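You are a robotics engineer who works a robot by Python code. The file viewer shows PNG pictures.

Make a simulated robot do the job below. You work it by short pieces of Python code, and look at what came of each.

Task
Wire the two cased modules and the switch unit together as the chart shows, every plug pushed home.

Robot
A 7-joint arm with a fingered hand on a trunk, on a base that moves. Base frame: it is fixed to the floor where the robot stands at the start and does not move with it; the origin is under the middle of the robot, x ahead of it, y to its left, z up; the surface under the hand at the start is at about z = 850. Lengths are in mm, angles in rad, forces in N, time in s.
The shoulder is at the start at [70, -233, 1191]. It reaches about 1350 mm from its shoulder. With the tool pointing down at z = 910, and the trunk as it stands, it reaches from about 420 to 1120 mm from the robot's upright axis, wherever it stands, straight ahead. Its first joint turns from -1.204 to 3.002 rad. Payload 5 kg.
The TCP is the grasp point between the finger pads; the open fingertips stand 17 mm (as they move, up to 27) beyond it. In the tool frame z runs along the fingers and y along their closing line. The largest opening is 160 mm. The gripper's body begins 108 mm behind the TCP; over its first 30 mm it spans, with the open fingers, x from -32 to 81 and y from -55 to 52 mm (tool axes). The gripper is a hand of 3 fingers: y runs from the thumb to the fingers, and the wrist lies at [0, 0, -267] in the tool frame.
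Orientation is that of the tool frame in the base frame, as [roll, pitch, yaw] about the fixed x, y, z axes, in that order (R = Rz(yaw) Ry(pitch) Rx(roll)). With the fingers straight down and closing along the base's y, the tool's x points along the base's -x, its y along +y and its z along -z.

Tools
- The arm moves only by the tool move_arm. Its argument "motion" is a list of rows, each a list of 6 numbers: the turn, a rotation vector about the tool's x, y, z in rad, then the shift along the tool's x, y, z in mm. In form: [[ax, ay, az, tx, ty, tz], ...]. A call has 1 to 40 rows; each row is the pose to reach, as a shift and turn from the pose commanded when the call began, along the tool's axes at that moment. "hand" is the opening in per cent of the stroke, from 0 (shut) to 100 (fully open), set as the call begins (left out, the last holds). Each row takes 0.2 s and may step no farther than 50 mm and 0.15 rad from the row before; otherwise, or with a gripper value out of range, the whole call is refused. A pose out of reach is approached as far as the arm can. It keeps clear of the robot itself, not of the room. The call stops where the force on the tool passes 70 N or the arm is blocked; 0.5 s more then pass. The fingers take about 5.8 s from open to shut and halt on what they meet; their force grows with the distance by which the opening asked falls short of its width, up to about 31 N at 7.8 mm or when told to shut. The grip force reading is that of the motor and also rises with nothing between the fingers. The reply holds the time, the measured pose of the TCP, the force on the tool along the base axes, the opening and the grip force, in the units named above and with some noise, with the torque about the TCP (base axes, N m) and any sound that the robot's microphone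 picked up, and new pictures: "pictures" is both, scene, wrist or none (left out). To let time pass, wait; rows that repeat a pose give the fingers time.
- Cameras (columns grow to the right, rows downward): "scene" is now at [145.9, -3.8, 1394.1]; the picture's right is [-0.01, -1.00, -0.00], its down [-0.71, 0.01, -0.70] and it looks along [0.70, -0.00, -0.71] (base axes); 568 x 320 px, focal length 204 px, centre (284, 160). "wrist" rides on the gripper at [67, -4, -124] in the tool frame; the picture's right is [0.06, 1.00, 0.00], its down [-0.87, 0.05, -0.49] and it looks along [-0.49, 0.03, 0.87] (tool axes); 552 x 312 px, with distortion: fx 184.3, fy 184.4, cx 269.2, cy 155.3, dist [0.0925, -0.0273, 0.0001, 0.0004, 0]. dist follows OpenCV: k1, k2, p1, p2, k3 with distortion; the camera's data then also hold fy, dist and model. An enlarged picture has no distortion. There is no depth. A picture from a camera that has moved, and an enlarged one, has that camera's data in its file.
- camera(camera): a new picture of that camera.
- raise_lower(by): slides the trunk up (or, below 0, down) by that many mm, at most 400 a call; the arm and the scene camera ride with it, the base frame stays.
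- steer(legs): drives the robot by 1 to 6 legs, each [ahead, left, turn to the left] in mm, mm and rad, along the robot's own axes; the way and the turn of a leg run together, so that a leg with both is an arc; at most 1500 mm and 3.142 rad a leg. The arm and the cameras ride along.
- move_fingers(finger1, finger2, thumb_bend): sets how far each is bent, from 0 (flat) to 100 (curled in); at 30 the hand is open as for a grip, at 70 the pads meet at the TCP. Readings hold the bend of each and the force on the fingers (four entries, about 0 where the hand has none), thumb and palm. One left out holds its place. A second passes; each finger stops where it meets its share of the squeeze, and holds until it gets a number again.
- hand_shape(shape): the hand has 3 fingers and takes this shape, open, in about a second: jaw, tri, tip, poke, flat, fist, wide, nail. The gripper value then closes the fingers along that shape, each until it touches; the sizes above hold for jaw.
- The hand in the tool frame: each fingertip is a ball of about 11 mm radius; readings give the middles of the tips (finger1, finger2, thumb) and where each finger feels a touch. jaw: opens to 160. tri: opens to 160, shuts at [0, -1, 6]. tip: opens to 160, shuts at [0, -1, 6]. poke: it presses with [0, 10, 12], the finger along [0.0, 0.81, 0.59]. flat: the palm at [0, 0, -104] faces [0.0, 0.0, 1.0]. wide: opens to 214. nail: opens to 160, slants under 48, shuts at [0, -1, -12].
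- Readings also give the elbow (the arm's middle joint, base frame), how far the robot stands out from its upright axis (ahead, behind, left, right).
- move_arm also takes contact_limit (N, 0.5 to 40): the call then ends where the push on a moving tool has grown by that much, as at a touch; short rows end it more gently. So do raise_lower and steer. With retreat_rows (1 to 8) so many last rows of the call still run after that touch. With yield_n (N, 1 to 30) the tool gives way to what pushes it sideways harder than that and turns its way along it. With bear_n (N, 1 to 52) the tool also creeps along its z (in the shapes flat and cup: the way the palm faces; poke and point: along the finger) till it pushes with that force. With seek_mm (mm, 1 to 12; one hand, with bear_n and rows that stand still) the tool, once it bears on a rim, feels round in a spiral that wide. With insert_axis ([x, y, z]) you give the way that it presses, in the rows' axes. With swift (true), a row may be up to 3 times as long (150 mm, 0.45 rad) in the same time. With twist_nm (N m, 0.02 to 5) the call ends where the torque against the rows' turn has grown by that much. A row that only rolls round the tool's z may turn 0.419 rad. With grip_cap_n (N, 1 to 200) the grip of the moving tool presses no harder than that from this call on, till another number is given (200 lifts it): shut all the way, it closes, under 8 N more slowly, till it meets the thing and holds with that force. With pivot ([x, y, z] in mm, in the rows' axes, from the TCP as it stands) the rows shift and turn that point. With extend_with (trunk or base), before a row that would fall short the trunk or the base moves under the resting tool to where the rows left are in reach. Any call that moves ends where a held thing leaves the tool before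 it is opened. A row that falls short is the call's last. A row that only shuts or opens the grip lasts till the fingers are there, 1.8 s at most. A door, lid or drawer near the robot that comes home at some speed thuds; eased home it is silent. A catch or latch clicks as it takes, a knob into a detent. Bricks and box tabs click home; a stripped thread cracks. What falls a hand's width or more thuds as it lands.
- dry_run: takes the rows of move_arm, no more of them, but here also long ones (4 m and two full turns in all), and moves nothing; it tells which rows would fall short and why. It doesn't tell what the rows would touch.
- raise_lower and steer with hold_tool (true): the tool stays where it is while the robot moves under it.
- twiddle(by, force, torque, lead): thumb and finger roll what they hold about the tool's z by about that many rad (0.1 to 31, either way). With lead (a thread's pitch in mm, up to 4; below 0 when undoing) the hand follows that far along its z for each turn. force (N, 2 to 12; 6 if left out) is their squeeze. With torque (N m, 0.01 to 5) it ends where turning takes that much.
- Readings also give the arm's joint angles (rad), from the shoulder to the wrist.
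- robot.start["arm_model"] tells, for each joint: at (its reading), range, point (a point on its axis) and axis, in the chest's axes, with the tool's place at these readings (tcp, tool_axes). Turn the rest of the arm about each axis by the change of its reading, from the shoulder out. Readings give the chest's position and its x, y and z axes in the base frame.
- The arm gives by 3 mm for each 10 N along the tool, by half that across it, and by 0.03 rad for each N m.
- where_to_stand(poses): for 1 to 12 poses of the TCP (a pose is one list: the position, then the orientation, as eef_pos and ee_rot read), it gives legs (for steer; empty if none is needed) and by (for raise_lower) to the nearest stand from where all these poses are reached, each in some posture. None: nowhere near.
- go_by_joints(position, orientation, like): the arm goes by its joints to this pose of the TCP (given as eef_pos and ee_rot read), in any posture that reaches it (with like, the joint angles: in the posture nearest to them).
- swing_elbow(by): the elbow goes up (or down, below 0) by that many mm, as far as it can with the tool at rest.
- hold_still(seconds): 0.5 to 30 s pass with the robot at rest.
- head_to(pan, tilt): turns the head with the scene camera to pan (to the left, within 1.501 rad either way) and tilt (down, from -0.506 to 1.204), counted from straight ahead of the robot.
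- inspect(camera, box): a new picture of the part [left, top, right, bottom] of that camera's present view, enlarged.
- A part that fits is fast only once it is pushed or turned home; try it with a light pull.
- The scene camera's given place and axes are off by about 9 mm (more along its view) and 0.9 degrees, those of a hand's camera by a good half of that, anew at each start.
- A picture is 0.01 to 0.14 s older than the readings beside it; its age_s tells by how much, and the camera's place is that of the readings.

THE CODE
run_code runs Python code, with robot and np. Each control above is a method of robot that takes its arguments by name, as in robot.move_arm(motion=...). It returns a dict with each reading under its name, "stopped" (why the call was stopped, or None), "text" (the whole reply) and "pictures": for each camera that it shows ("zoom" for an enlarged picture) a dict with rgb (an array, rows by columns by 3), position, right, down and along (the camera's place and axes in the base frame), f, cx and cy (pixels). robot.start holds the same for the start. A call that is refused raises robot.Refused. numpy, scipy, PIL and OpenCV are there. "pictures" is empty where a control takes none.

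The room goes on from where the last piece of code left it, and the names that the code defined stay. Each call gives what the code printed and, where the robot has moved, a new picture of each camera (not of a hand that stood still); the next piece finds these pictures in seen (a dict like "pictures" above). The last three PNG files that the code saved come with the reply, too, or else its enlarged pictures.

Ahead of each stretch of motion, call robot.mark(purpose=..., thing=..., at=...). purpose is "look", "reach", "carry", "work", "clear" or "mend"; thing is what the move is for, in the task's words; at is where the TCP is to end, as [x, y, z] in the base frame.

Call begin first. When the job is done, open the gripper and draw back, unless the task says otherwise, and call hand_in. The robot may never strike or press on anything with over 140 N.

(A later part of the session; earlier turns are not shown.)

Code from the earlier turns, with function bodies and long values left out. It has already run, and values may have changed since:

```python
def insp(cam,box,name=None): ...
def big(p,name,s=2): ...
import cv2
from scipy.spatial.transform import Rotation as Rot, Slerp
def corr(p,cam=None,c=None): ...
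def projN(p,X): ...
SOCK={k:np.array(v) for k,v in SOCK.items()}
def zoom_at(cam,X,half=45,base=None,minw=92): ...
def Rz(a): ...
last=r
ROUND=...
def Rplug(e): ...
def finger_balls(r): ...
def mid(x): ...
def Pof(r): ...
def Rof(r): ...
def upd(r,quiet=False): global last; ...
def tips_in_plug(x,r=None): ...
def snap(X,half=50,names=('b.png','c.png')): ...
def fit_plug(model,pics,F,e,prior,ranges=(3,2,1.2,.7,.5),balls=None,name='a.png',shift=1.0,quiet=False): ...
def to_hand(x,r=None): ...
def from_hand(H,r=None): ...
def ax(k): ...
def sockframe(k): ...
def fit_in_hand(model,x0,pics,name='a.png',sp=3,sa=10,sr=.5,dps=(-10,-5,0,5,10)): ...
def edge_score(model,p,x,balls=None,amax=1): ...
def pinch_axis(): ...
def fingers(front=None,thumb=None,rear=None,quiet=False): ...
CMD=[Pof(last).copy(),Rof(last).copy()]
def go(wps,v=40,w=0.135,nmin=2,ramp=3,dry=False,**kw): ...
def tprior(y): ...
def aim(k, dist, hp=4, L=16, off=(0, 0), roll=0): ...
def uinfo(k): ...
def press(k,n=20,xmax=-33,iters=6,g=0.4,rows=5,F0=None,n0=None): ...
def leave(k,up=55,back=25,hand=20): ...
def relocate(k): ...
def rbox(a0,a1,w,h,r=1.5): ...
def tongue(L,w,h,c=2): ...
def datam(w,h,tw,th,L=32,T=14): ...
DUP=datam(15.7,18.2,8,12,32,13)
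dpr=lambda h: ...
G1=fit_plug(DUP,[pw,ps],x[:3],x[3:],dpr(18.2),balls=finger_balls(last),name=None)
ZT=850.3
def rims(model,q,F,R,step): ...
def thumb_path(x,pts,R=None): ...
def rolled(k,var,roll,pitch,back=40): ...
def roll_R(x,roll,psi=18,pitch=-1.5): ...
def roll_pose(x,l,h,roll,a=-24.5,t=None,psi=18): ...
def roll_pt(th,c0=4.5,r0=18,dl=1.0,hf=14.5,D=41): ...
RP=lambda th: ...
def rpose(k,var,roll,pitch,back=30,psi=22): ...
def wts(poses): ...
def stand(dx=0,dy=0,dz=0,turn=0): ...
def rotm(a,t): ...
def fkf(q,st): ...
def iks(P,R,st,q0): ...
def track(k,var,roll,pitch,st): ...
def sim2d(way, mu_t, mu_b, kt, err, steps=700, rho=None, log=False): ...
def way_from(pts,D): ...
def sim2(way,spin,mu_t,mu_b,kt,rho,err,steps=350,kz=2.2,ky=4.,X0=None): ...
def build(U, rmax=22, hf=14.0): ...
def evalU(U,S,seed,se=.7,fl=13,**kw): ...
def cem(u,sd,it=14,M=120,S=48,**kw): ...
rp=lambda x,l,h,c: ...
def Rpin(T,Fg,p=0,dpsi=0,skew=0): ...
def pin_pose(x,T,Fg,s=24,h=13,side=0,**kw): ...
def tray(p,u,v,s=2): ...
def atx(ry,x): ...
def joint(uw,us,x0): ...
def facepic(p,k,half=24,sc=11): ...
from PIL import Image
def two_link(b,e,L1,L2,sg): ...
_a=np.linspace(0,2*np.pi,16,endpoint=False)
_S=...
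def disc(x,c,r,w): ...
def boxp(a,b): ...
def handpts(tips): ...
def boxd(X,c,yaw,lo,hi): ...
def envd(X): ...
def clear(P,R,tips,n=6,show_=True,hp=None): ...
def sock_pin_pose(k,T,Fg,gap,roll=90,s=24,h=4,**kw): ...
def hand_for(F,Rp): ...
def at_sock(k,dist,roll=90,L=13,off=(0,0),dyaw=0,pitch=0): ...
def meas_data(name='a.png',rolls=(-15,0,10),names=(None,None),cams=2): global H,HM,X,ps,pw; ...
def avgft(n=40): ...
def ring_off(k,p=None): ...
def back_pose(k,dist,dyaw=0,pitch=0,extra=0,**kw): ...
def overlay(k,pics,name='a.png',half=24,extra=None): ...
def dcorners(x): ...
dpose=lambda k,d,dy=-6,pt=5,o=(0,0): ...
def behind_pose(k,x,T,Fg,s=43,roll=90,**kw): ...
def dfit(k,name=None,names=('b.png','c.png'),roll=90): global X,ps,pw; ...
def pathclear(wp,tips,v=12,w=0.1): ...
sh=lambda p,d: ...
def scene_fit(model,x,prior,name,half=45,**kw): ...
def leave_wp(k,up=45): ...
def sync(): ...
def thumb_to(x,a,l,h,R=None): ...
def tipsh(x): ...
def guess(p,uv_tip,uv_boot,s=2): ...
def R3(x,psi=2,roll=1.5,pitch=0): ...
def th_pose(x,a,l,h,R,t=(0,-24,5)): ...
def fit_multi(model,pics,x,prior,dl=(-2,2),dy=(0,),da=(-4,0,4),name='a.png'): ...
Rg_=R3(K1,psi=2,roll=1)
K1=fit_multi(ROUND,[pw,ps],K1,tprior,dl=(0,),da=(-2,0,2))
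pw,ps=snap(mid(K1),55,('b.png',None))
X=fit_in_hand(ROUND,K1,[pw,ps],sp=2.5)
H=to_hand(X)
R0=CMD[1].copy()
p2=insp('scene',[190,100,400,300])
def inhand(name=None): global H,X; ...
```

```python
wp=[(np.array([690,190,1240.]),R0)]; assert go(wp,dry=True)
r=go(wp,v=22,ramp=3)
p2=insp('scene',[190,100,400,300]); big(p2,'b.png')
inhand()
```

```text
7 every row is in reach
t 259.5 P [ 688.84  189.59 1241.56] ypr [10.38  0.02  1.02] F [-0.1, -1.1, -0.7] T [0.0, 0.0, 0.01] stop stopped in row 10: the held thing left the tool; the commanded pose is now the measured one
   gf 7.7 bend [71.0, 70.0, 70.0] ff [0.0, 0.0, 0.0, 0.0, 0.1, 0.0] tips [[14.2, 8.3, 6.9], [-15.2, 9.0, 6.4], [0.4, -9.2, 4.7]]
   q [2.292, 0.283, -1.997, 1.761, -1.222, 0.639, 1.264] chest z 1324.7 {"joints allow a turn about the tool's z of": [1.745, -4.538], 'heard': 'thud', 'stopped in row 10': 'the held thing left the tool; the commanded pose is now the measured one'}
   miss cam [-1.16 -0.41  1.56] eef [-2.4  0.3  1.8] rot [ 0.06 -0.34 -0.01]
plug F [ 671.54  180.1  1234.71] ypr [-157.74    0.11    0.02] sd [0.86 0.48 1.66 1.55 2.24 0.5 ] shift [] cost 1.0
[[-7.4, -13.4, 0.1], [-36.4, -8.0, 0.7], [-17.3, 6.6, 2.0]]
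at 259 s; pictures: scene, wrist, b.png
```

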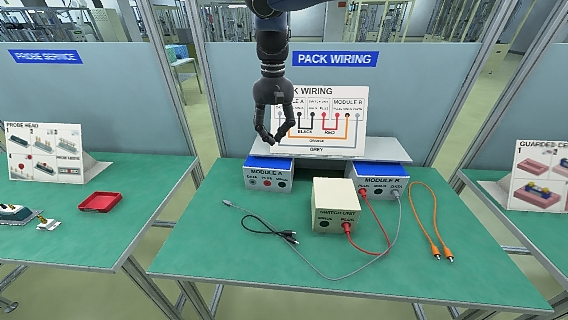

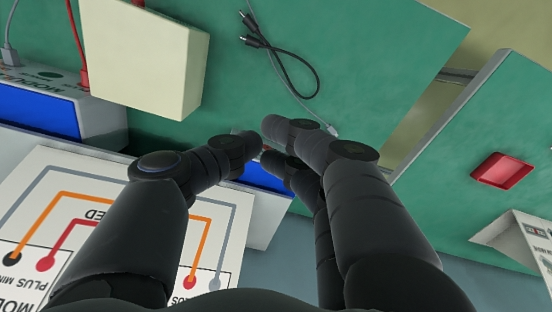

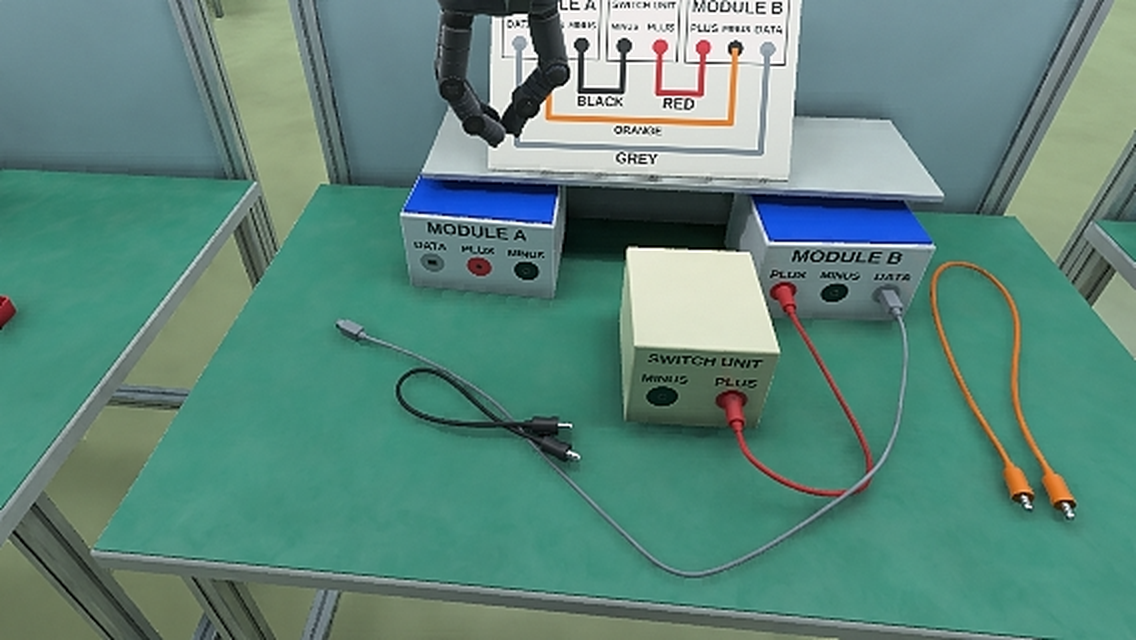

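```python
C0=np.array([640,220,855.])
pw=zoom_at('wrist',C0,130); big(pw,'b.png'); ps=insp('scene',[215,192,320,255]); ps['cam']='scene'; big(ps,'c.png')
pw2=zoom_at('wrist',np.array([605,165,858.]),60); big(pw2,'a.png')
```

```text
at 259 s; pictures: b.png, c.png, a.png
```

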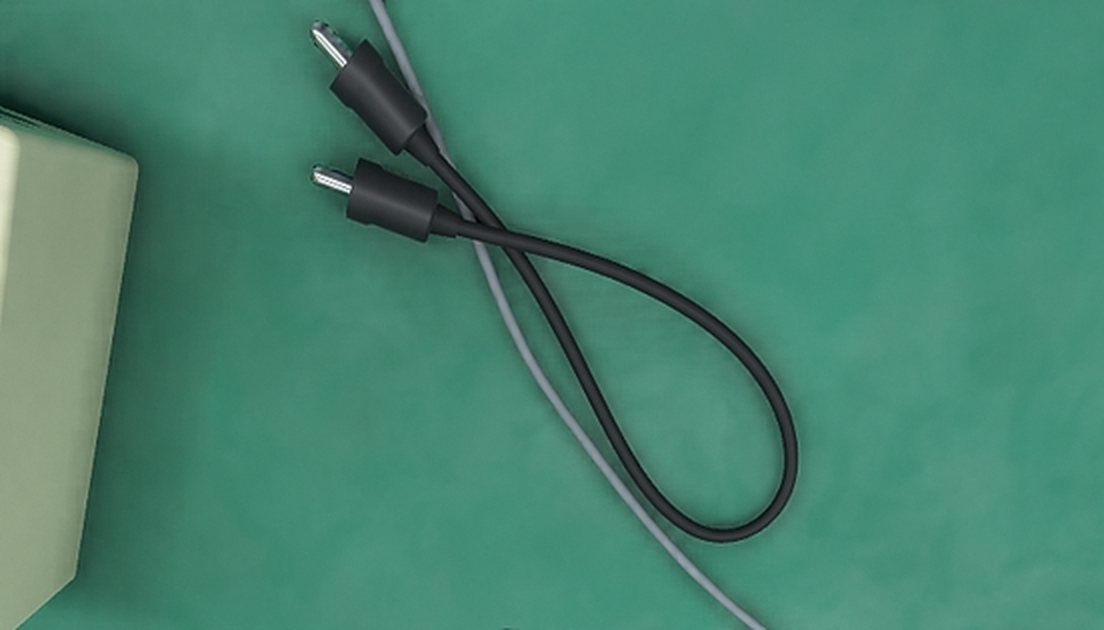

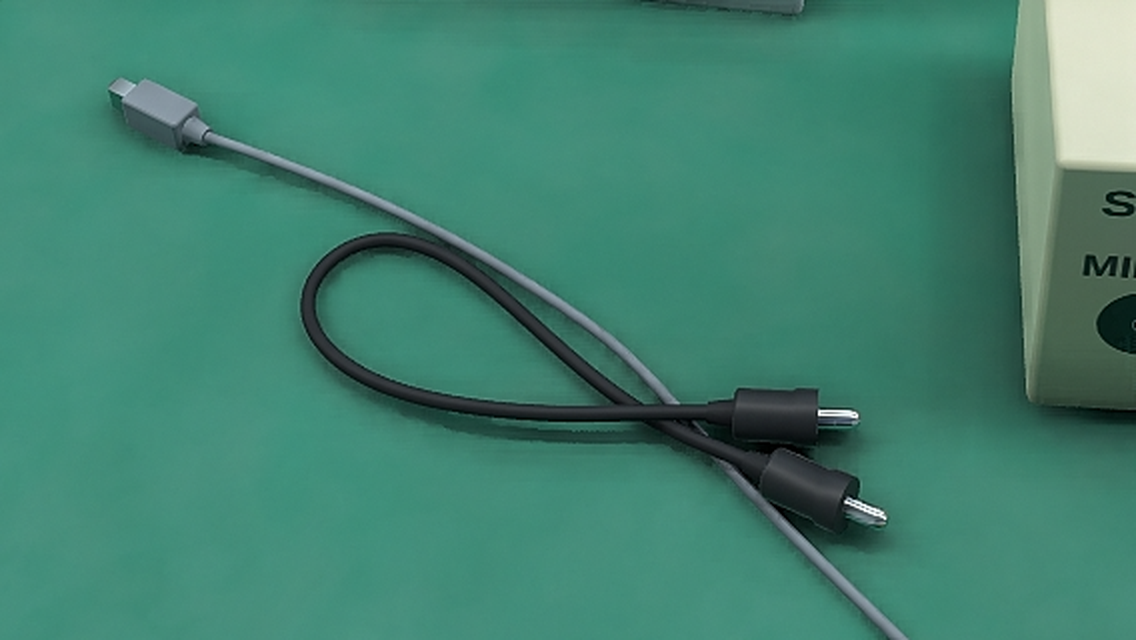

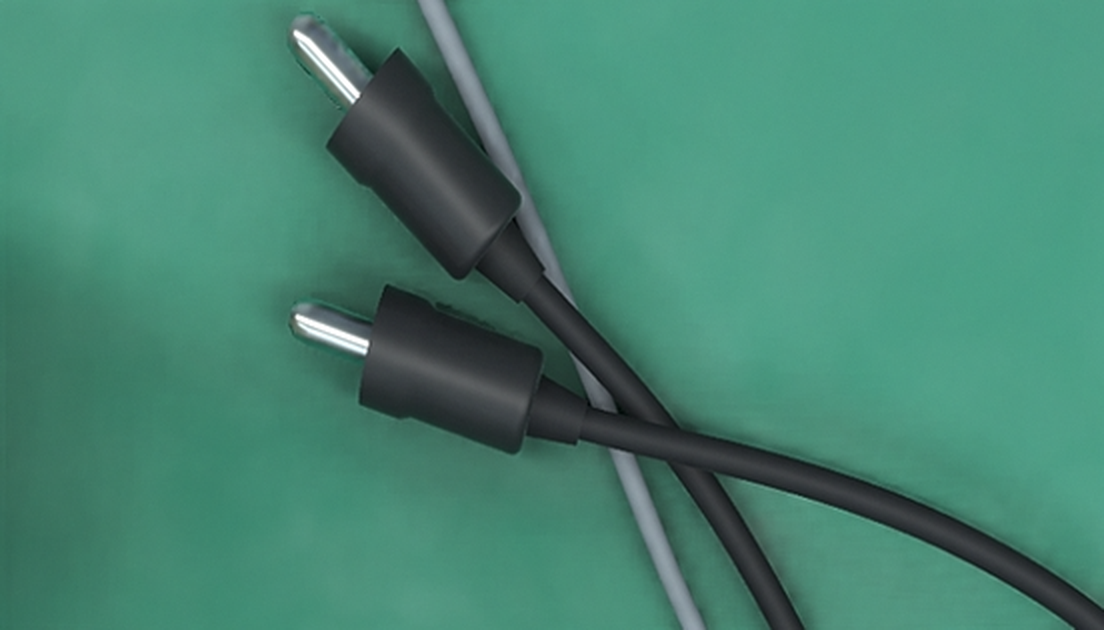

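```python
G1=fit_multi(DUP,[zoom_at('scene',mid(G1),45),zoom_at('wrist',mid(G1),45)],guess(ps,(112,90),(210,138))*[1,1,1,1,0,0],dpr(18.2),dy=(-4,4))
p1=insp('scene',[215,0,335,150]); p1['cam']='scene'; im=p1['rgb'].copy(); im=cv2.resize(im,None,fx=3,fy=3,interpolation=cv2.INTER_CUBIC)
hp=handpts(last['fingertips'])
for k_ in ('body','neck','wrist','cam'):
    for u in projN(corr(p1),Pof(last)+hp[k_]@Rof(last).T)*3: cv2.circle(im,(int(u[0]),int(u[1])),1,(255,255,0),-1)
Image.fromarray(im).save('b.png'); print(im.shape)
```

```text
plug F [783.95 429.39 859.45] ypr [59.92  0.88 -1.63] sd [0.6  0.3  0.63 0.41 0.58 0.67] shift [ 0.08 -0.13] cost 8.7
(960, 1704, 3)
at 259 s; pictures: a.png, b.png
```

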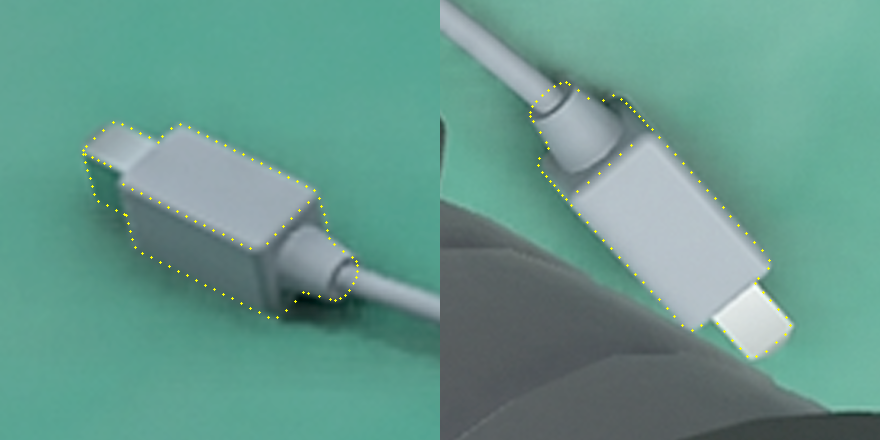

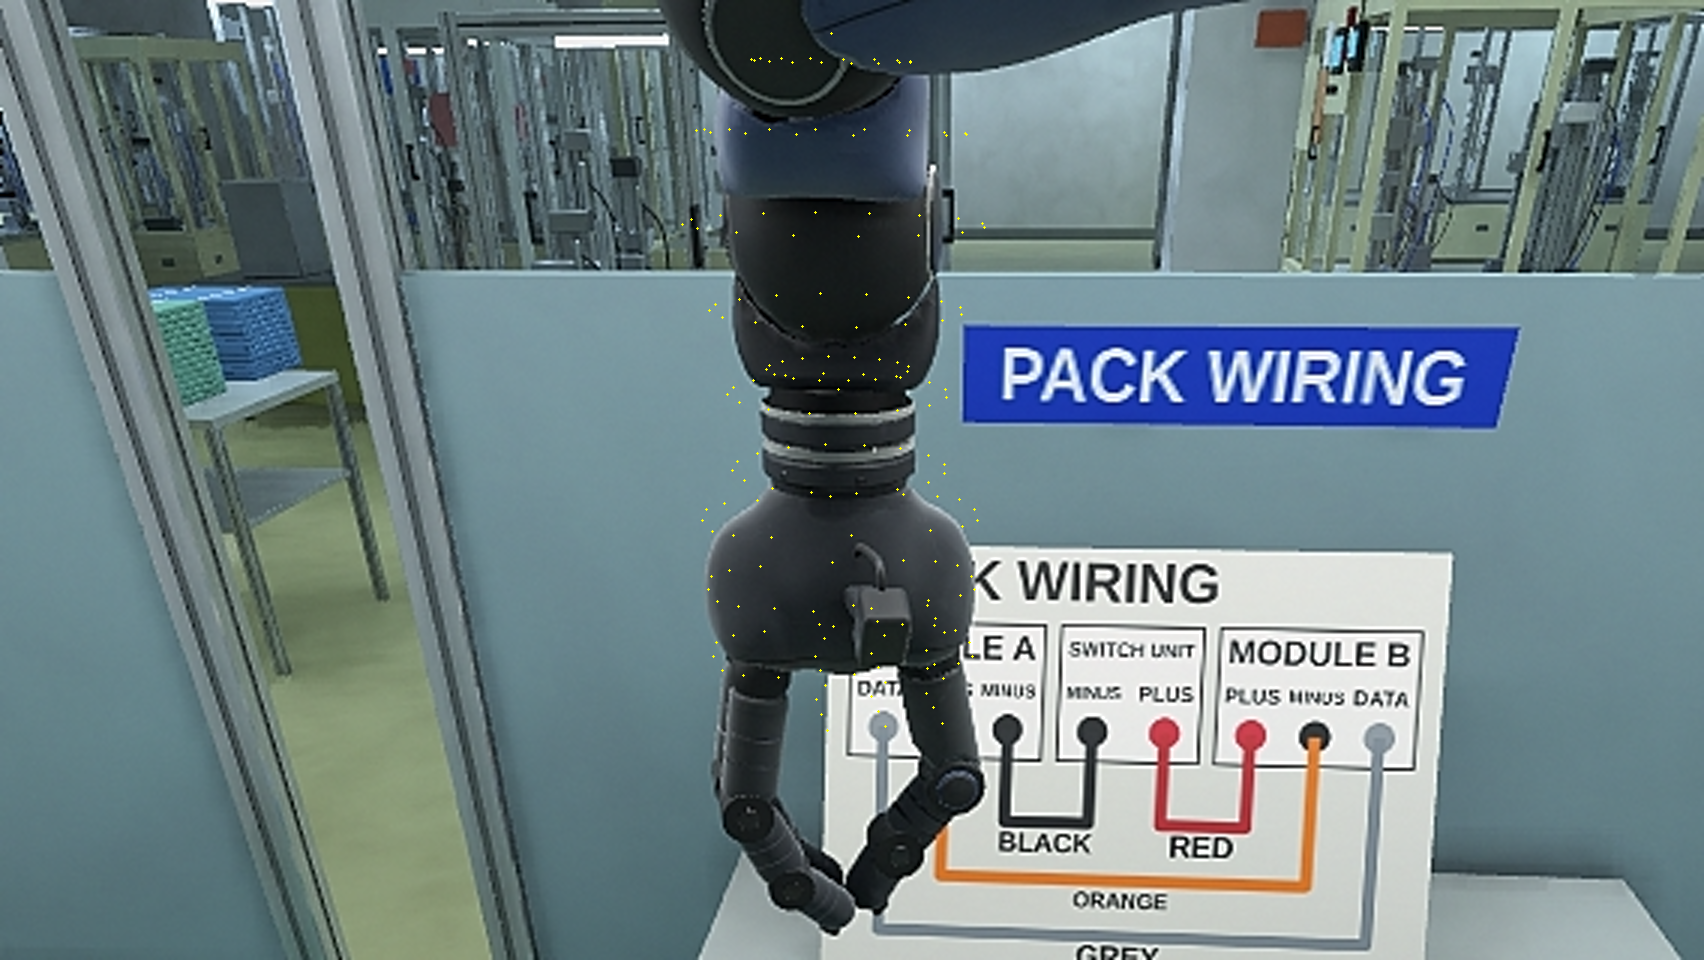

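```python
_hp0=handpts
def handpts(tips):
    o=_hp0(tips); o['cam']=boxp([50,-16,-145],[81,8,-110])
    o['neck']=np.array([[r_*np.cos(t),r_*np.sin(t),z] for t in _a for z,r_ in ((-185,30),(-215,38),(-240,40))]); o['wrist']=np.array([0,0,-267.])+_S*47
    return o
VAR='a'; FF=1
def pose3_sock(k,T,Fm,depth,s=19,h=3.5,dyaw=-5,pitch=4,roll=90,**kw):
    Rp=sockframe(k)@Rplug([dyaw,pitch,roll]); R=Rp@Rpin(T,Fm,**kw); return SOCK[k]+ax(k)*depth+Rp@np.array([-13-s,0,h])-R@((np.array(T,float)+Fm)/2),R
for T3,F3 in (([0,-33.5,5],[0,-1,-2.5]),([0,-35.5,5],[0,-4,-5.5]),([0,-38,5],[0,-7.5,-8.5])):
    tips=[np.add(F3,[15,0,0]),np.add(F3,[-15,0,0]),T3]; print(T3,F3)
    P,R=pin_pose(G1,T3,F3,s=19,h=13,p=9); clear(P,R,tips,7); print('    ',[(Rz(G1[3]).T@(P+R@np.array(t)-np.r_[G1[:2],ZT])).round(1).tolist() for t in tips],iks(P,R,last,np.array([1.9,0,-2,1.6,-1.1,.2,.8])))
    P,R=pose3_sock('Ad',T3,F3,6.5,p=9); clear(P,R,tips,9); s=iks(P,R,last,np.array([1.2,.5,-1.4,1.7,-.6,-.3,.6])); print('    ',s,fkf(s[0],last)[2][3:6].round().tolist())
```

```text
[0, -33.5, 5] [0, -1, -2.5]
    [(-0.6, 'thnail', 'bench'), (0.2, 'f1nail', 'bench'), (1.0, 'f1tip', 'bench'), (2.4, 'thtip', 'bench'), (4.9, 'f2nail', 'bench'), (5.1, 'f1j1', 'bench'), (5.7, 'f2tip', 'bench')]
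     [[-33.8, 16.7, 10.7], [-4.2, 16.7, 15.3], [-19.0, -16.7, 13.0]] (array([ 1.67, -0.1 , -1.98,  1.42, -1.14, -0.11,  0.5 ]), np.float64(0.30156964615102533), np.int64(2), np.float64(0.0015538898178157144))
    [(-14.3, 'wrist', 'S'), (1.9, 'f2j1', 'A'), (2.6, 'f2tip', 'A'), (3.3, 'thj2', 'bench'), (3.3, 'thprox', 'bench'), (3.5, 'f2nail', 'A'), (3.6, 'bracket', 'A'), (8.6, 'f2j2', 'A'), (10.5, 'f2prox', 'A')]
     (array([ 0.81,  0.54, -1.08,  1.63, -0.38,  0.04,  0.84]), np.float64(0.8838836274874968), np.int64(4), np.float64(0.00015616181021398644)) [[413.0, -323.0, 995.0], [699.0, -7.0, 999.0], [738.0, 75.0, 977.0]]
[0, -35.5, 5] [0, -4, -5.5]
    [(0.0, 'thnail', 'bench'), (0.8, 'f1tip', 'bench'), (1.1, 'f1j1', 'bench'), (1.5, 'f1nail', 'bench'), (2.2, 'thtip', 'bench'), (5.5, 'f2tip', 'bench'), (5.8, 'f2j1', 'bench')]
     [[-33.8, 16.6, 10.7], [-4.2, 16.6, 15.3], [-19.0, -16.6, 13.0]] (array([ 1.68, -0.14, -2.01,  1.43, -1.17, -0.19,  0.57]), np.float64(0.2613923578863564), np.int64(2), np.float64(0.002188879189009618))
    [(1.0, 'f2j1', 'A'), (2.6, 'f2tip', 'A'), (2.8, 'bracket', 'A'), (3.7, 'f2nail', 'A'), (3.8, 'wrist', 'S'), (6.7, 'f2j2', 'A'), (8.6, 'f2prox', 'A'), (10.3, 'thj2', 'bench'), (10.5, 'thprox', 'bench')]
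     (array([ 0.86,  0.53, -1.1 ,  1.64, -0.46, -0.04,  0.89]), np.float64(0.8687529822163997), np.int64(4), np.float64(0.00015986943221034578)) [[429.0, -321.0, 1012.0], [707.0, 2.0, 1030.0], [740.0, 86.0, 1003.0]]
[0, -38, 5] [0, -7.5, -8.5]
    [(-3.1, 'f1j1', 'bench'), (0.7, 'f1tip', 'bench'), (0.9, 'thnail', 'bench'), (1.6, 'f2j1', 'bench'), (2.0, 'thtip', 'bench'), (3.0, 'f1nail', 'bench'), (5.4, 'f2tip', 'bench')]
     [[-33.8, 16.7, 10.7], [-4.2, 16.7, 15.3], [-19.0, -16.7, 13.0]] (array([ 1.68, -0.19, -2.04,  1.44, -1.21, -0.26,  0.63]), np.float64(0.21605595926761767), np.int64(2), np.float64(0.0032146611545381745))
    [(-0.0, 'f2j1', 'A'), (1.7, 'bracket', 'A'), (2.6, 'f2tip', 'A'), (4.0, 'f2nail', 'A'), (4.6, 'f2j2', 'A'), (6.5, 'f2prox', 'A'), (13.8, 'thtip', 'A'), (15.3, 'thnail', 'A'), (16.0, 'thj1', 'A')]
     (array([ 0.91,  0.52, -1.11,  1.65, -0.55, -0.11,  0.94]), np.float64(0.862759424335662), np.int64(4), np.float64(0.00014704222829757782)) [[446.0, -314.0, 1029.0], [716.0, 14.0, 1060.0], [744.0, 99.0, 1028.0]]
at 259 s; pictures: none, as the robot has not moved
```

```python
T3,F3=[0,-35.5,5],[0,-4,-5.5]; KW=dict(p=9,dpsi=-2); sync()
Pg,Rg_=pin_pose(G1,T3,F3,s=19,h=13,**KW)
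wp=[(Pg+[-25,-50,170],Slerp([0,1],Rot.from_matrix([CMD[1],Rg_]))(.8).as_matrix()),(Pg+[0,0,42],Rg_)]
pathclear(wp,[[15,40,6],[-15,40,6],[0,-41,5]],v=40); assert go(wp,dry=True)
robot.mark(purpose='reach',thing='second grey plug',at=[float(v) for v in Pg])
r=go(wp,v=42,hand=24)
```

```text
min clearance (14.9, 'f1nail', 'bench') at 11 of 12 end (14.9, 'f1nail', 'bench')
14 every row is in reach
t 262.7 P [757.12 424.85 899.46] ypr [ 61.82  -8.86 -18.87] F [0.1, 0.3, 0.8] T [0.05, -0.02, 0.01] stop None
   gf 0.1 bend [60.0, 60.0, 61.0] ff [0.0, 0.0, 0.0, 0.0, 0.0, 0.1] tips [[14.6, 29.5, 5.7], [-14.7, 29.4, 6.0], [-0.1, -30.3, 4.9]]
   q [1.84, -0.18, -2.115, 1.506, -1.061, -0.061, 0.639] chest z 1324.5 {"joints allow a turn about the tool's z of": [2.443, -1.745]}
   miss cam [-1.35  2.23  0.66] eef [0.12 0.98 0.2 ] rot [-0.18 -0.04 -0.15]
at 263 s; pictures: scene, wrist
```

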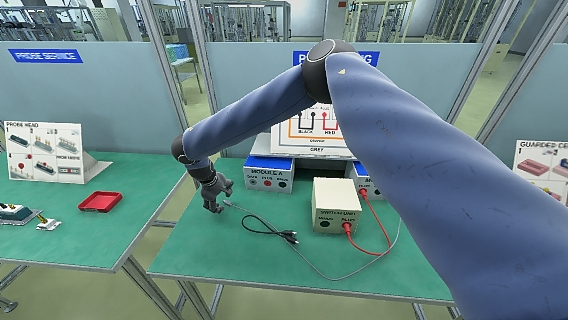

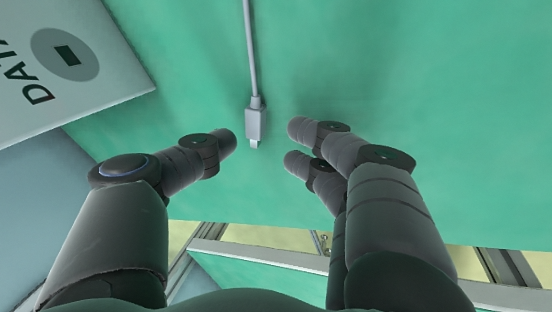

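```python
G1=fit_multi(DUP,snap(mid(G1),50,(None,None)),G1,dpr(18.2),da=(-2,2),name=None)
ring_off('Ad'); ring_off('Ad',zoom_at('scene',SOCK['Ad'],40))
r=fingers(front=77.2,rear=77.2,thumb=54.5)
pw,ps=snap(mid(G1)+[0,0,20],65)
G1=fit_multi(DUP,[pw,ps],G1,dpr(18.2),da=(0,),dl=(0,)); tipsh(G1);
```

```text
plug F [783.95 429.69 860.09] ypr [60.13  1.4  -2.18] sd [0.35 0.22 0.54 0.27 0.5  0.43] shift [0.3  0.46] cost 13.0
  ring q 1.00 R 18.11 [-0.    0.39  1.31] wrist
  ring q 0.97 R 18.10 [-0.    0.09  0.08] scene
t 264.0 P [757.43 424.66 899.37] ypr [ 61.79  -8.87 -18.85] F [0.1, -0.9, 0.7] T [-0.03, 0.01, -0.01] stop None
   gf 0.1 bend [75.0, 75.0, 54.0] ff [0.1, 0.0, 0.0, 0.0, 0.1, 0.1] tips [[14.3, 1.1, -2.8], [-14.9, 2.2, -2.7], [-0.8, -44.0, 5.5]]
   q [1.841, -0.18, -2.117, 1.506, -1.061, -0.061, 0.641] chest z 1324.5 {'mean force': [0.0, 0.0, 0.03]}
plug F [784.36 429.73 859.71] ypr [60.11  1.57 -0.64] sd [0.41 0.25 0.57 0.46 0.62 0.83] shift [0.14 0.39] cost 8.1
[[-32.3, 22.3, 49.1], [-3.5, 24.2, 53.2], [-17.1, -22.6, 58.1]]
at 264 s; pictures: scene, wrist, b.png, c.png, a.png
```

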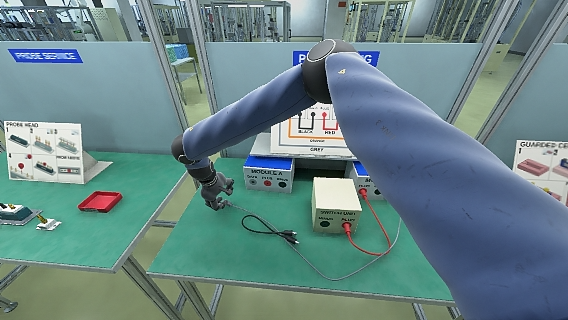

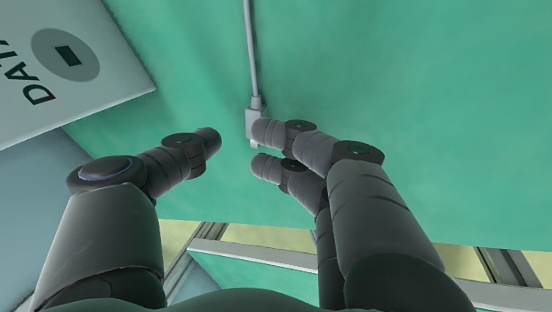

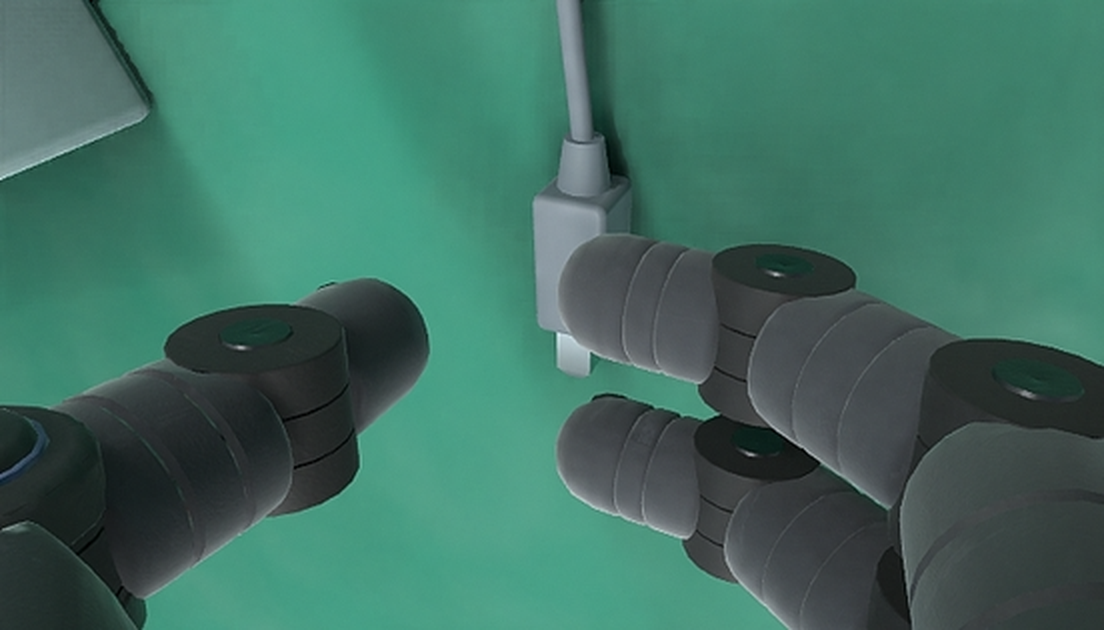

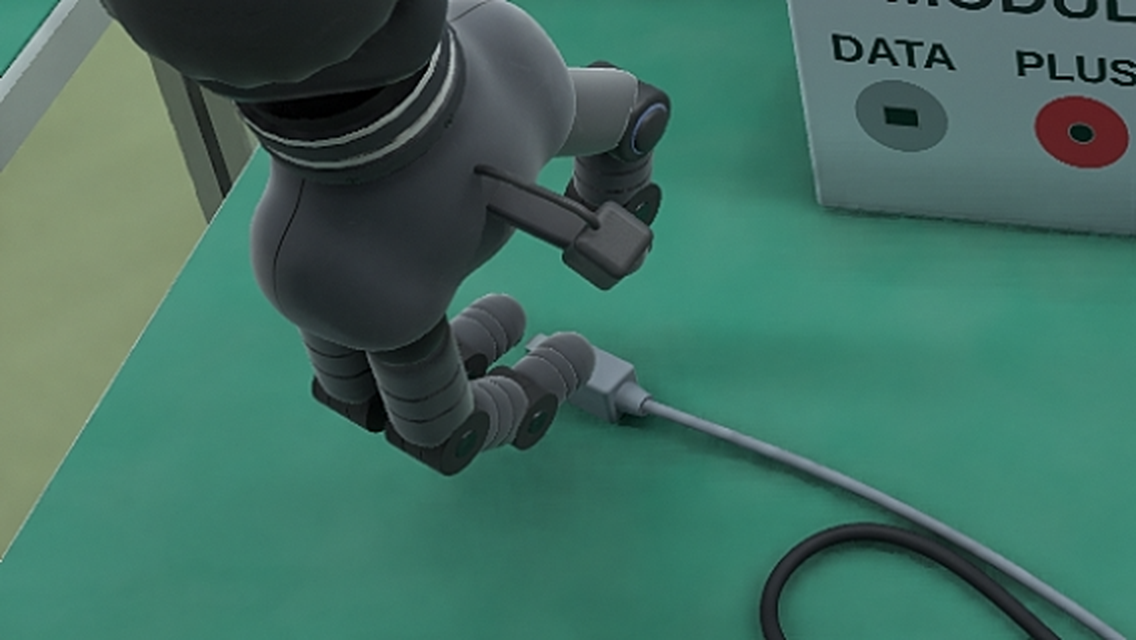

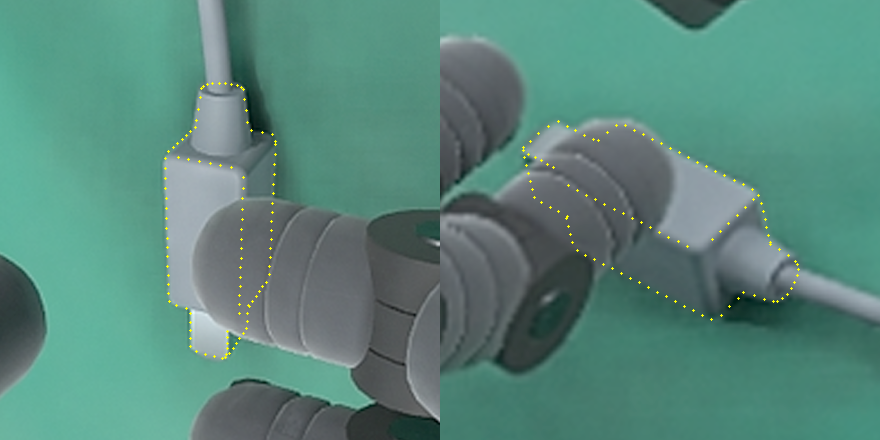

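```python
r=go([pin_pose(G1,T3,F3,s=19.5,h=22,side=3,**KW)],v=11,ramp=2); tipsh(G1)
pw,ps=snap(mid(G1)+[0,0,8],55)
G1=fit_multi(DUP,[pw,ps],G1,dpr(18.2),da=(0,),dl=(0,)); tipsh(G1); clear(Pof(r),Rof(r),r['fingertips']);
```

```text
t 265.3 P [756.04 423.83 865.58] ypr [ 62.08  -8.8  -18.72] F [-0.3, 0.2, 0.4] T [-0.01, 0.01, -0.01] stop None
   gf 0.0 bend [77.0, 77.0, 54.0] ff [0.0, 0.1, 0.0, 0.0, 0.1, 0.0] tips [[15.0, -2.8, -4.1], [-14.7, -3.4, -4.5], [-0.8, -44.0, 5.5]]
   q [1.763, -0.166, -2.086, 1.484, -1.091, -0.126, 0.597] chest z 1325.8 {"joints allow a turn about the tool's z of": [2.618, -1.92]}
   miss cam [-0.01 -0.1  -0.22] eef [ 0.44 -0.43  0.1 ] rot [-0.16  0.12 -0.05]
[[-34.7, 19.7, 17.7], [-5.5, 20.3, 22.8], [-18.3, -21.8, 24.2]]
plug F [783.26 428.33 859.96] ypr [59.95  0.87 -1.85] sd [0.5  0.29 0.54 0.44 0.55 0.75] shift [-0.66 -0.12] cost 9.1
[[-33.0, 19.4, 17.7], [-3.8, 20.0, 22.8], [-16.5, -22.1, 24.2]]
    [(7.8, 'f1tip', 'bench'), (8.4, 'f1nail', 'bench'), (8.6, 'f1j1', 'bench'), (11.8, 'thnail', 'bench'), (13.0, 'f2tip', 'bench'), (13.4, 'f2j1', 'bench')]
at 265 s; pictures: scene, wrist, b.png, c.png, a.png
```

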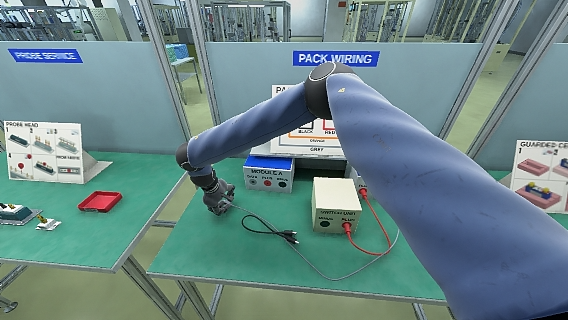

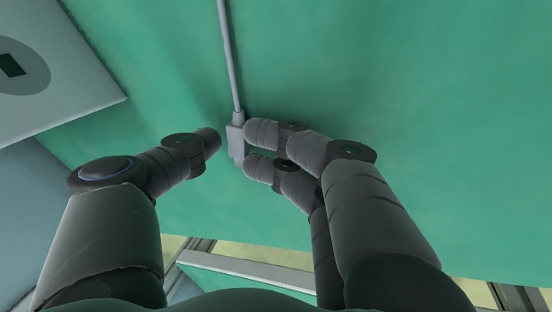

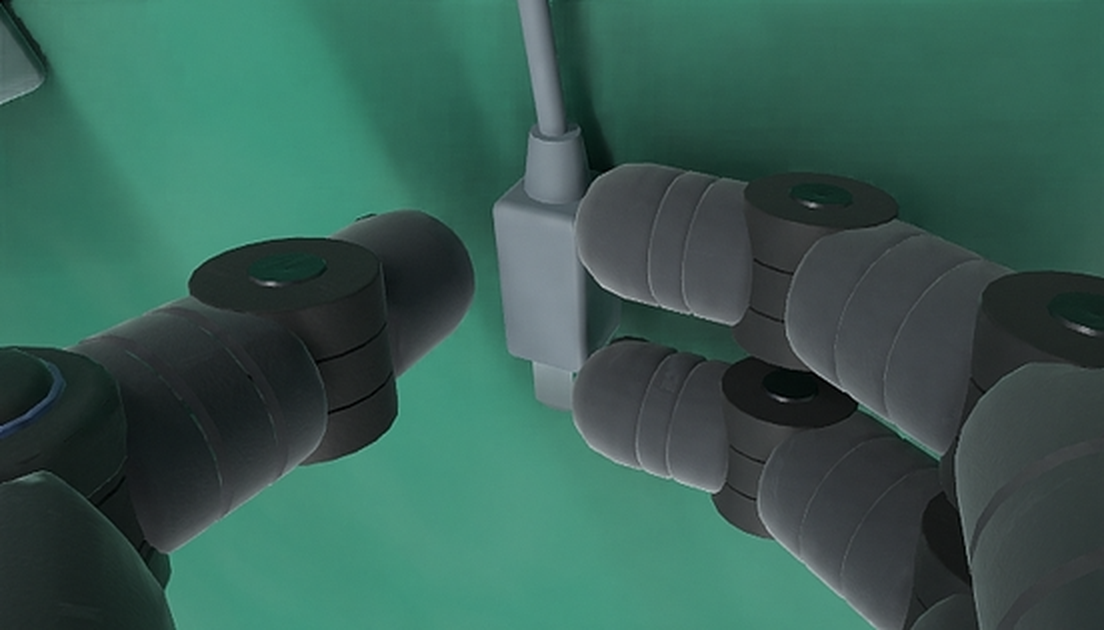

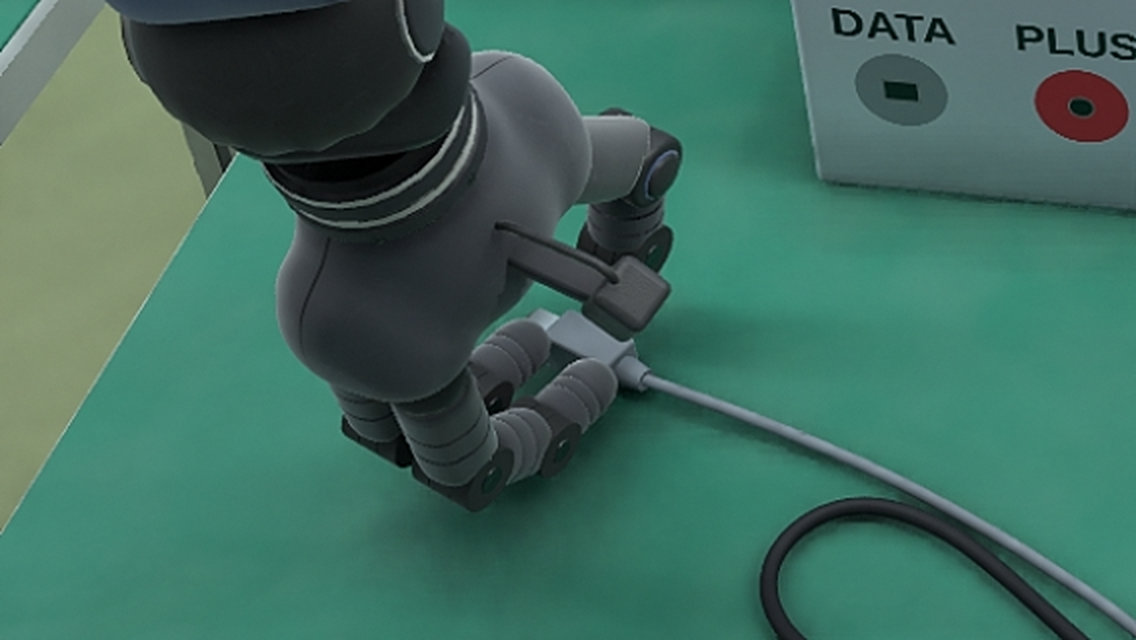

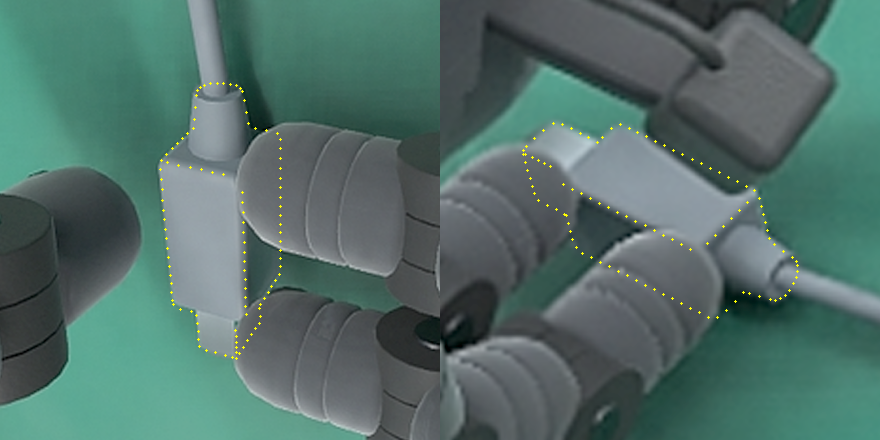

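```python
G1=np.r_[783.8,429.1,859.4,60.05,0,0]
def tip_to(x,i,a,l,h,R): return np.r_[x[:2],ZT]+Rz(x[3])@np.array([a,l,h])-R@np.array(last['fingertips'][i],float),R
Rg_=Rz(G1[3])@Rpin(T3,F3,p=8.5,dpsi=-2,skew=2.5); CMD[0]=Pof(last).copy()
r=go([tip_to(G1,0,-34.2,17.8,10.9,Rg_)],v=3,w=0.05,ramp=1,contact_limit=3); tipsh(G1)
r=fingers(front=78.8,rear=78.8,thumb=62.5); tipsh(G1)
pw,ps=snap(mid(G1)+[0,0,5],55)
X=fit_multi(DUP,[pw,ps],G1,lambda y:np.array([(y[2]-ZT-9.1)/2,y[4]/4,y[5]/8]),da=(0,),dl=(-2,0,2)); H=to_hand(X); HM=pinch_axis()[1]
print([(H[1].T@(np.array(t)-H[0])).round(1).tolist() for t in last['fingertips']])
```

```text
t 266.6 P [758.96 423.43 857.08] ypr [ 61.74  -8.61 -16.63] F [-0.2, -0.2, 0.9] T [-0.04, -0.01, 0.0] stop None
   gf 0.0 bend [77.0, 77.0, 54.0] ff [0.0, 0.0, 0.0, 0.1, 0.0, 0.0] tips [[15.0, -2.8, -4.1], [-14.7, -3.4, -4.5], [-0.8, -44.0, 5.5]]
   q [1.749, -0.154, -2.082, 1.464, -1.077, -0.099, 0.571] chest z 1325.8 {"joints allow a turn about the tool's z of": [2.618, -2.094]}
   miss cam [ 1.65  0.66 -1.69] eef [ 1.69  0.04 -0.07] rot [-0.17 -0.38 -0.02]
[[-32.8, 16.7, 9.2], [-3.5, 17.1, 14.2], [-16.3, -25.0, 14.1]]
t 267.7 P [759.76 423.32 860.42] ypr [ 61.87  -8.7  -16.82] F [0.0, 0.7, 2.7] T [-0.02, -0.07, 0.03] stop None
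   gf 9.4 bend [77.0, 78.0, 59.0] ff [5.0, 4.8, 0.0, 0.0, 9.5, 0.1] tips [[15.3, -4.0, -5.4], [-14.6, -3.9, -5.7], [0.9, -35.9, 5.5]]
   q [1.749, -0.154, -2.082, 1.464, -1.079, -0.101, 0.572] chest z 1325.9 {'mean force': [0.18, -0.11, 1.03], 'touch': [[12.9, -10.4, 2.2], [-13.4, -11.1, 2.2], [0.1, -28.0, 1.5]]}
[[-33.0, 15.2, 14.1], [-3.5, 16.3, 18.8], [-17.5, -18.0, 15.0]]
plug F [784.26 429.15 861.75] ypr [62.18  1.88 -2.9 ] sd [0.72 0.43 0.79 0.51 0.76 0.95] shift [0.84 0.32] cost 4.6
[[-32.6, 16.6, 4.5], [-2.9, 16.4, 8.3], [-18.3, -17.2, 3.3]]
at 268 s; pictures: scene, wrist, b.png, c.png, a.png
```

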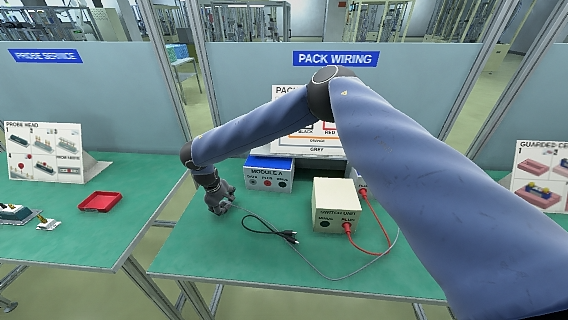

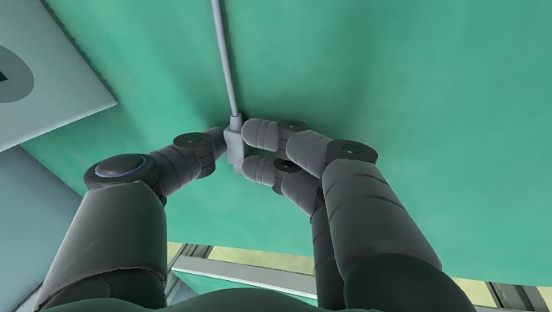

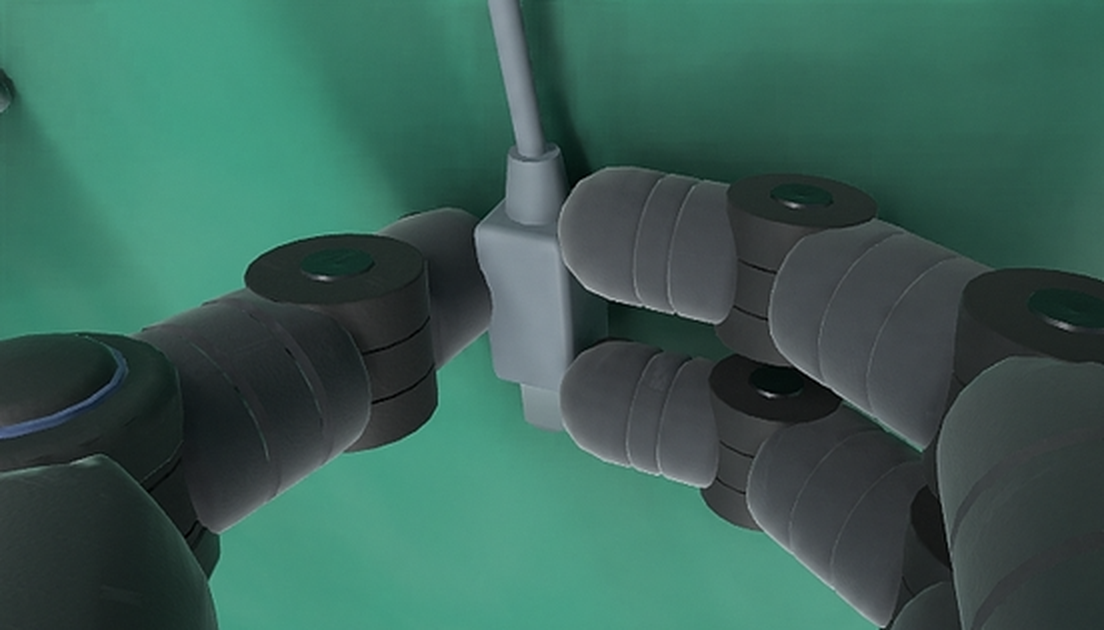

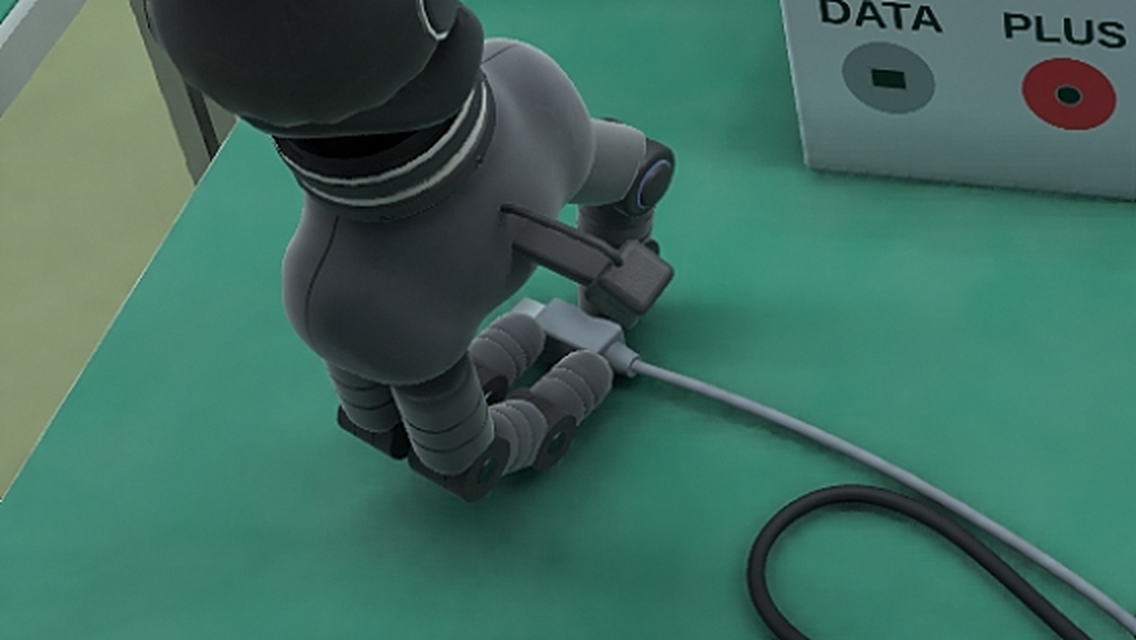

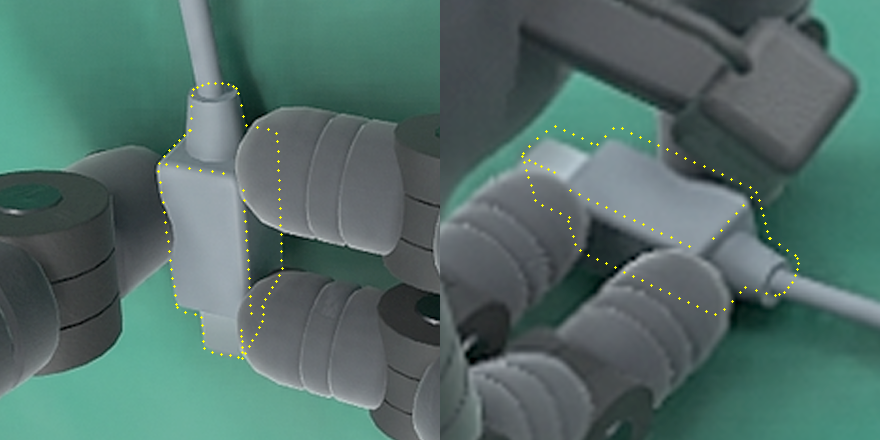

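```python
X=fit_multi(DUP,[pw,ps],G1,lambda y:np.array([(y[2]-ZT-9.5)/.7,y[4]/2,y[5]/8]),da=(-2,0),dl=(-2,0),name=None); H=to_hand(X)
print([(H[1].T@(np.array(t)-H[0])).round(1).tolist() for t in last['fingertips']])
sync()
wp=[hand_for(X[:3]+[0,-2,14],Rplug([57,0,2])),hand_for([797,372,895],Rplug([25,0,22])),hand_for([812,335,912],Rplug([2,0,48]))]
pathclear(wp,last['fingertips']); assert go(wp,dry=True)
robot.mark(purpose='carry',thing='second grey plug to the data socket of module A',at=[float(v) for v in at_sock('Ad',0)[0]])
r=go(wp,v=14,w=0.11,ramp=2)
meas_data(names=('b.png','c.png'),rolls=(-8,0,6)); print('elbow',r['elbow'])
for d in (5,-6): clear(*at_sock('Ad',d,dyaw=-5,pitch=4),last['fingertips'],8)
```

```text
plug F [785.28 429.29 860.19] ypr [61.52  1.34 -2.63] sd [0.55 0.33 0.57 0.5  0.58 1.06] shift [0.75 0.48] cost 4.8
[[-33.4, 17.0, 5.7], [-3.8, 17.2, 9.8], [-18.7, -16.6, 4.8]]
   min clearance (8.3, 'thnail', 'bench') at 0 of 15 end (39.2, 'thnail', 'bench')
13 every row is in reach
t 271.2 P [793.15 344.72 924.97] ypr [-3.65 -4.29 34.48] F [-0.8, -0.1, -0.1] T [0.03, 0.01, 0.0] stop None
   gf 9.2 bend [78.0, 78.0, 59.0] ff [4.4, 4.9, 0.1, 0.1, 9.4, 0.1] tips [[15.5, -5.0, -6.6], [-14.3, -4.9, -6.6], [-0.1, -37.0, 6.8]]
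   q [1.497, 0.379, -1.67, 1.604, -0.852, 0.035, 1.248] chest z 1324.8 {'touch': [[13.1, -11.7, 1.7], [-11.6, -12.1, 2.4], [-0.4, -28.5, 1.7]], "joints allow a turn about the tool's z of": [1.92, -4.712]}
   miss cam [-1.04 -1.6  -2.57] eef [-0.89 -1.32 -3.24] rot [ 0.44  0.61 -0.13]
plug F [811.91 334.3  906.82] ypr [ 4.15 -2.45 53.71] sd [0.61 0.36 0.83 0.45 0.98 0.83] shift [-0.86 -0.75] cost 5.9
score 2.32 tips in plug [array([-35.3,  18.2,   5.8]), array([-6. , 18.7, 11.1]), array([-19.1, -16.2,   6.6])]
elbow [573.7, -237.7, 1280.8]
    [(4.8, 'wrist', 'S'), (14.2, 'thj2', 'bench'), (14.5, 'thprox', 'bench'), (14.9, 'f2j1', 'A'), (16.4, 'f2tip', 'A'), (17.5, 'f2nail', 'A'), (19.5, 'bracket', 'A'), (21.1, 'thj1', 'bench')]
    [(3.9, 'f2j1', 'A'), (4.3, 'wrist', 'S'), (5.4, 'f2tip', 'A'), (6.5, 'f2nail', 'A'), (8.5, 'bracket', 'A'), (10.2, 'f2j2', 'A'), (12.3, 'f2prox', 'A'), (14.2, 'thj2', 'bench')]
at 271 s; pictures: scene, wrist, b.png, c.png, a.png
```

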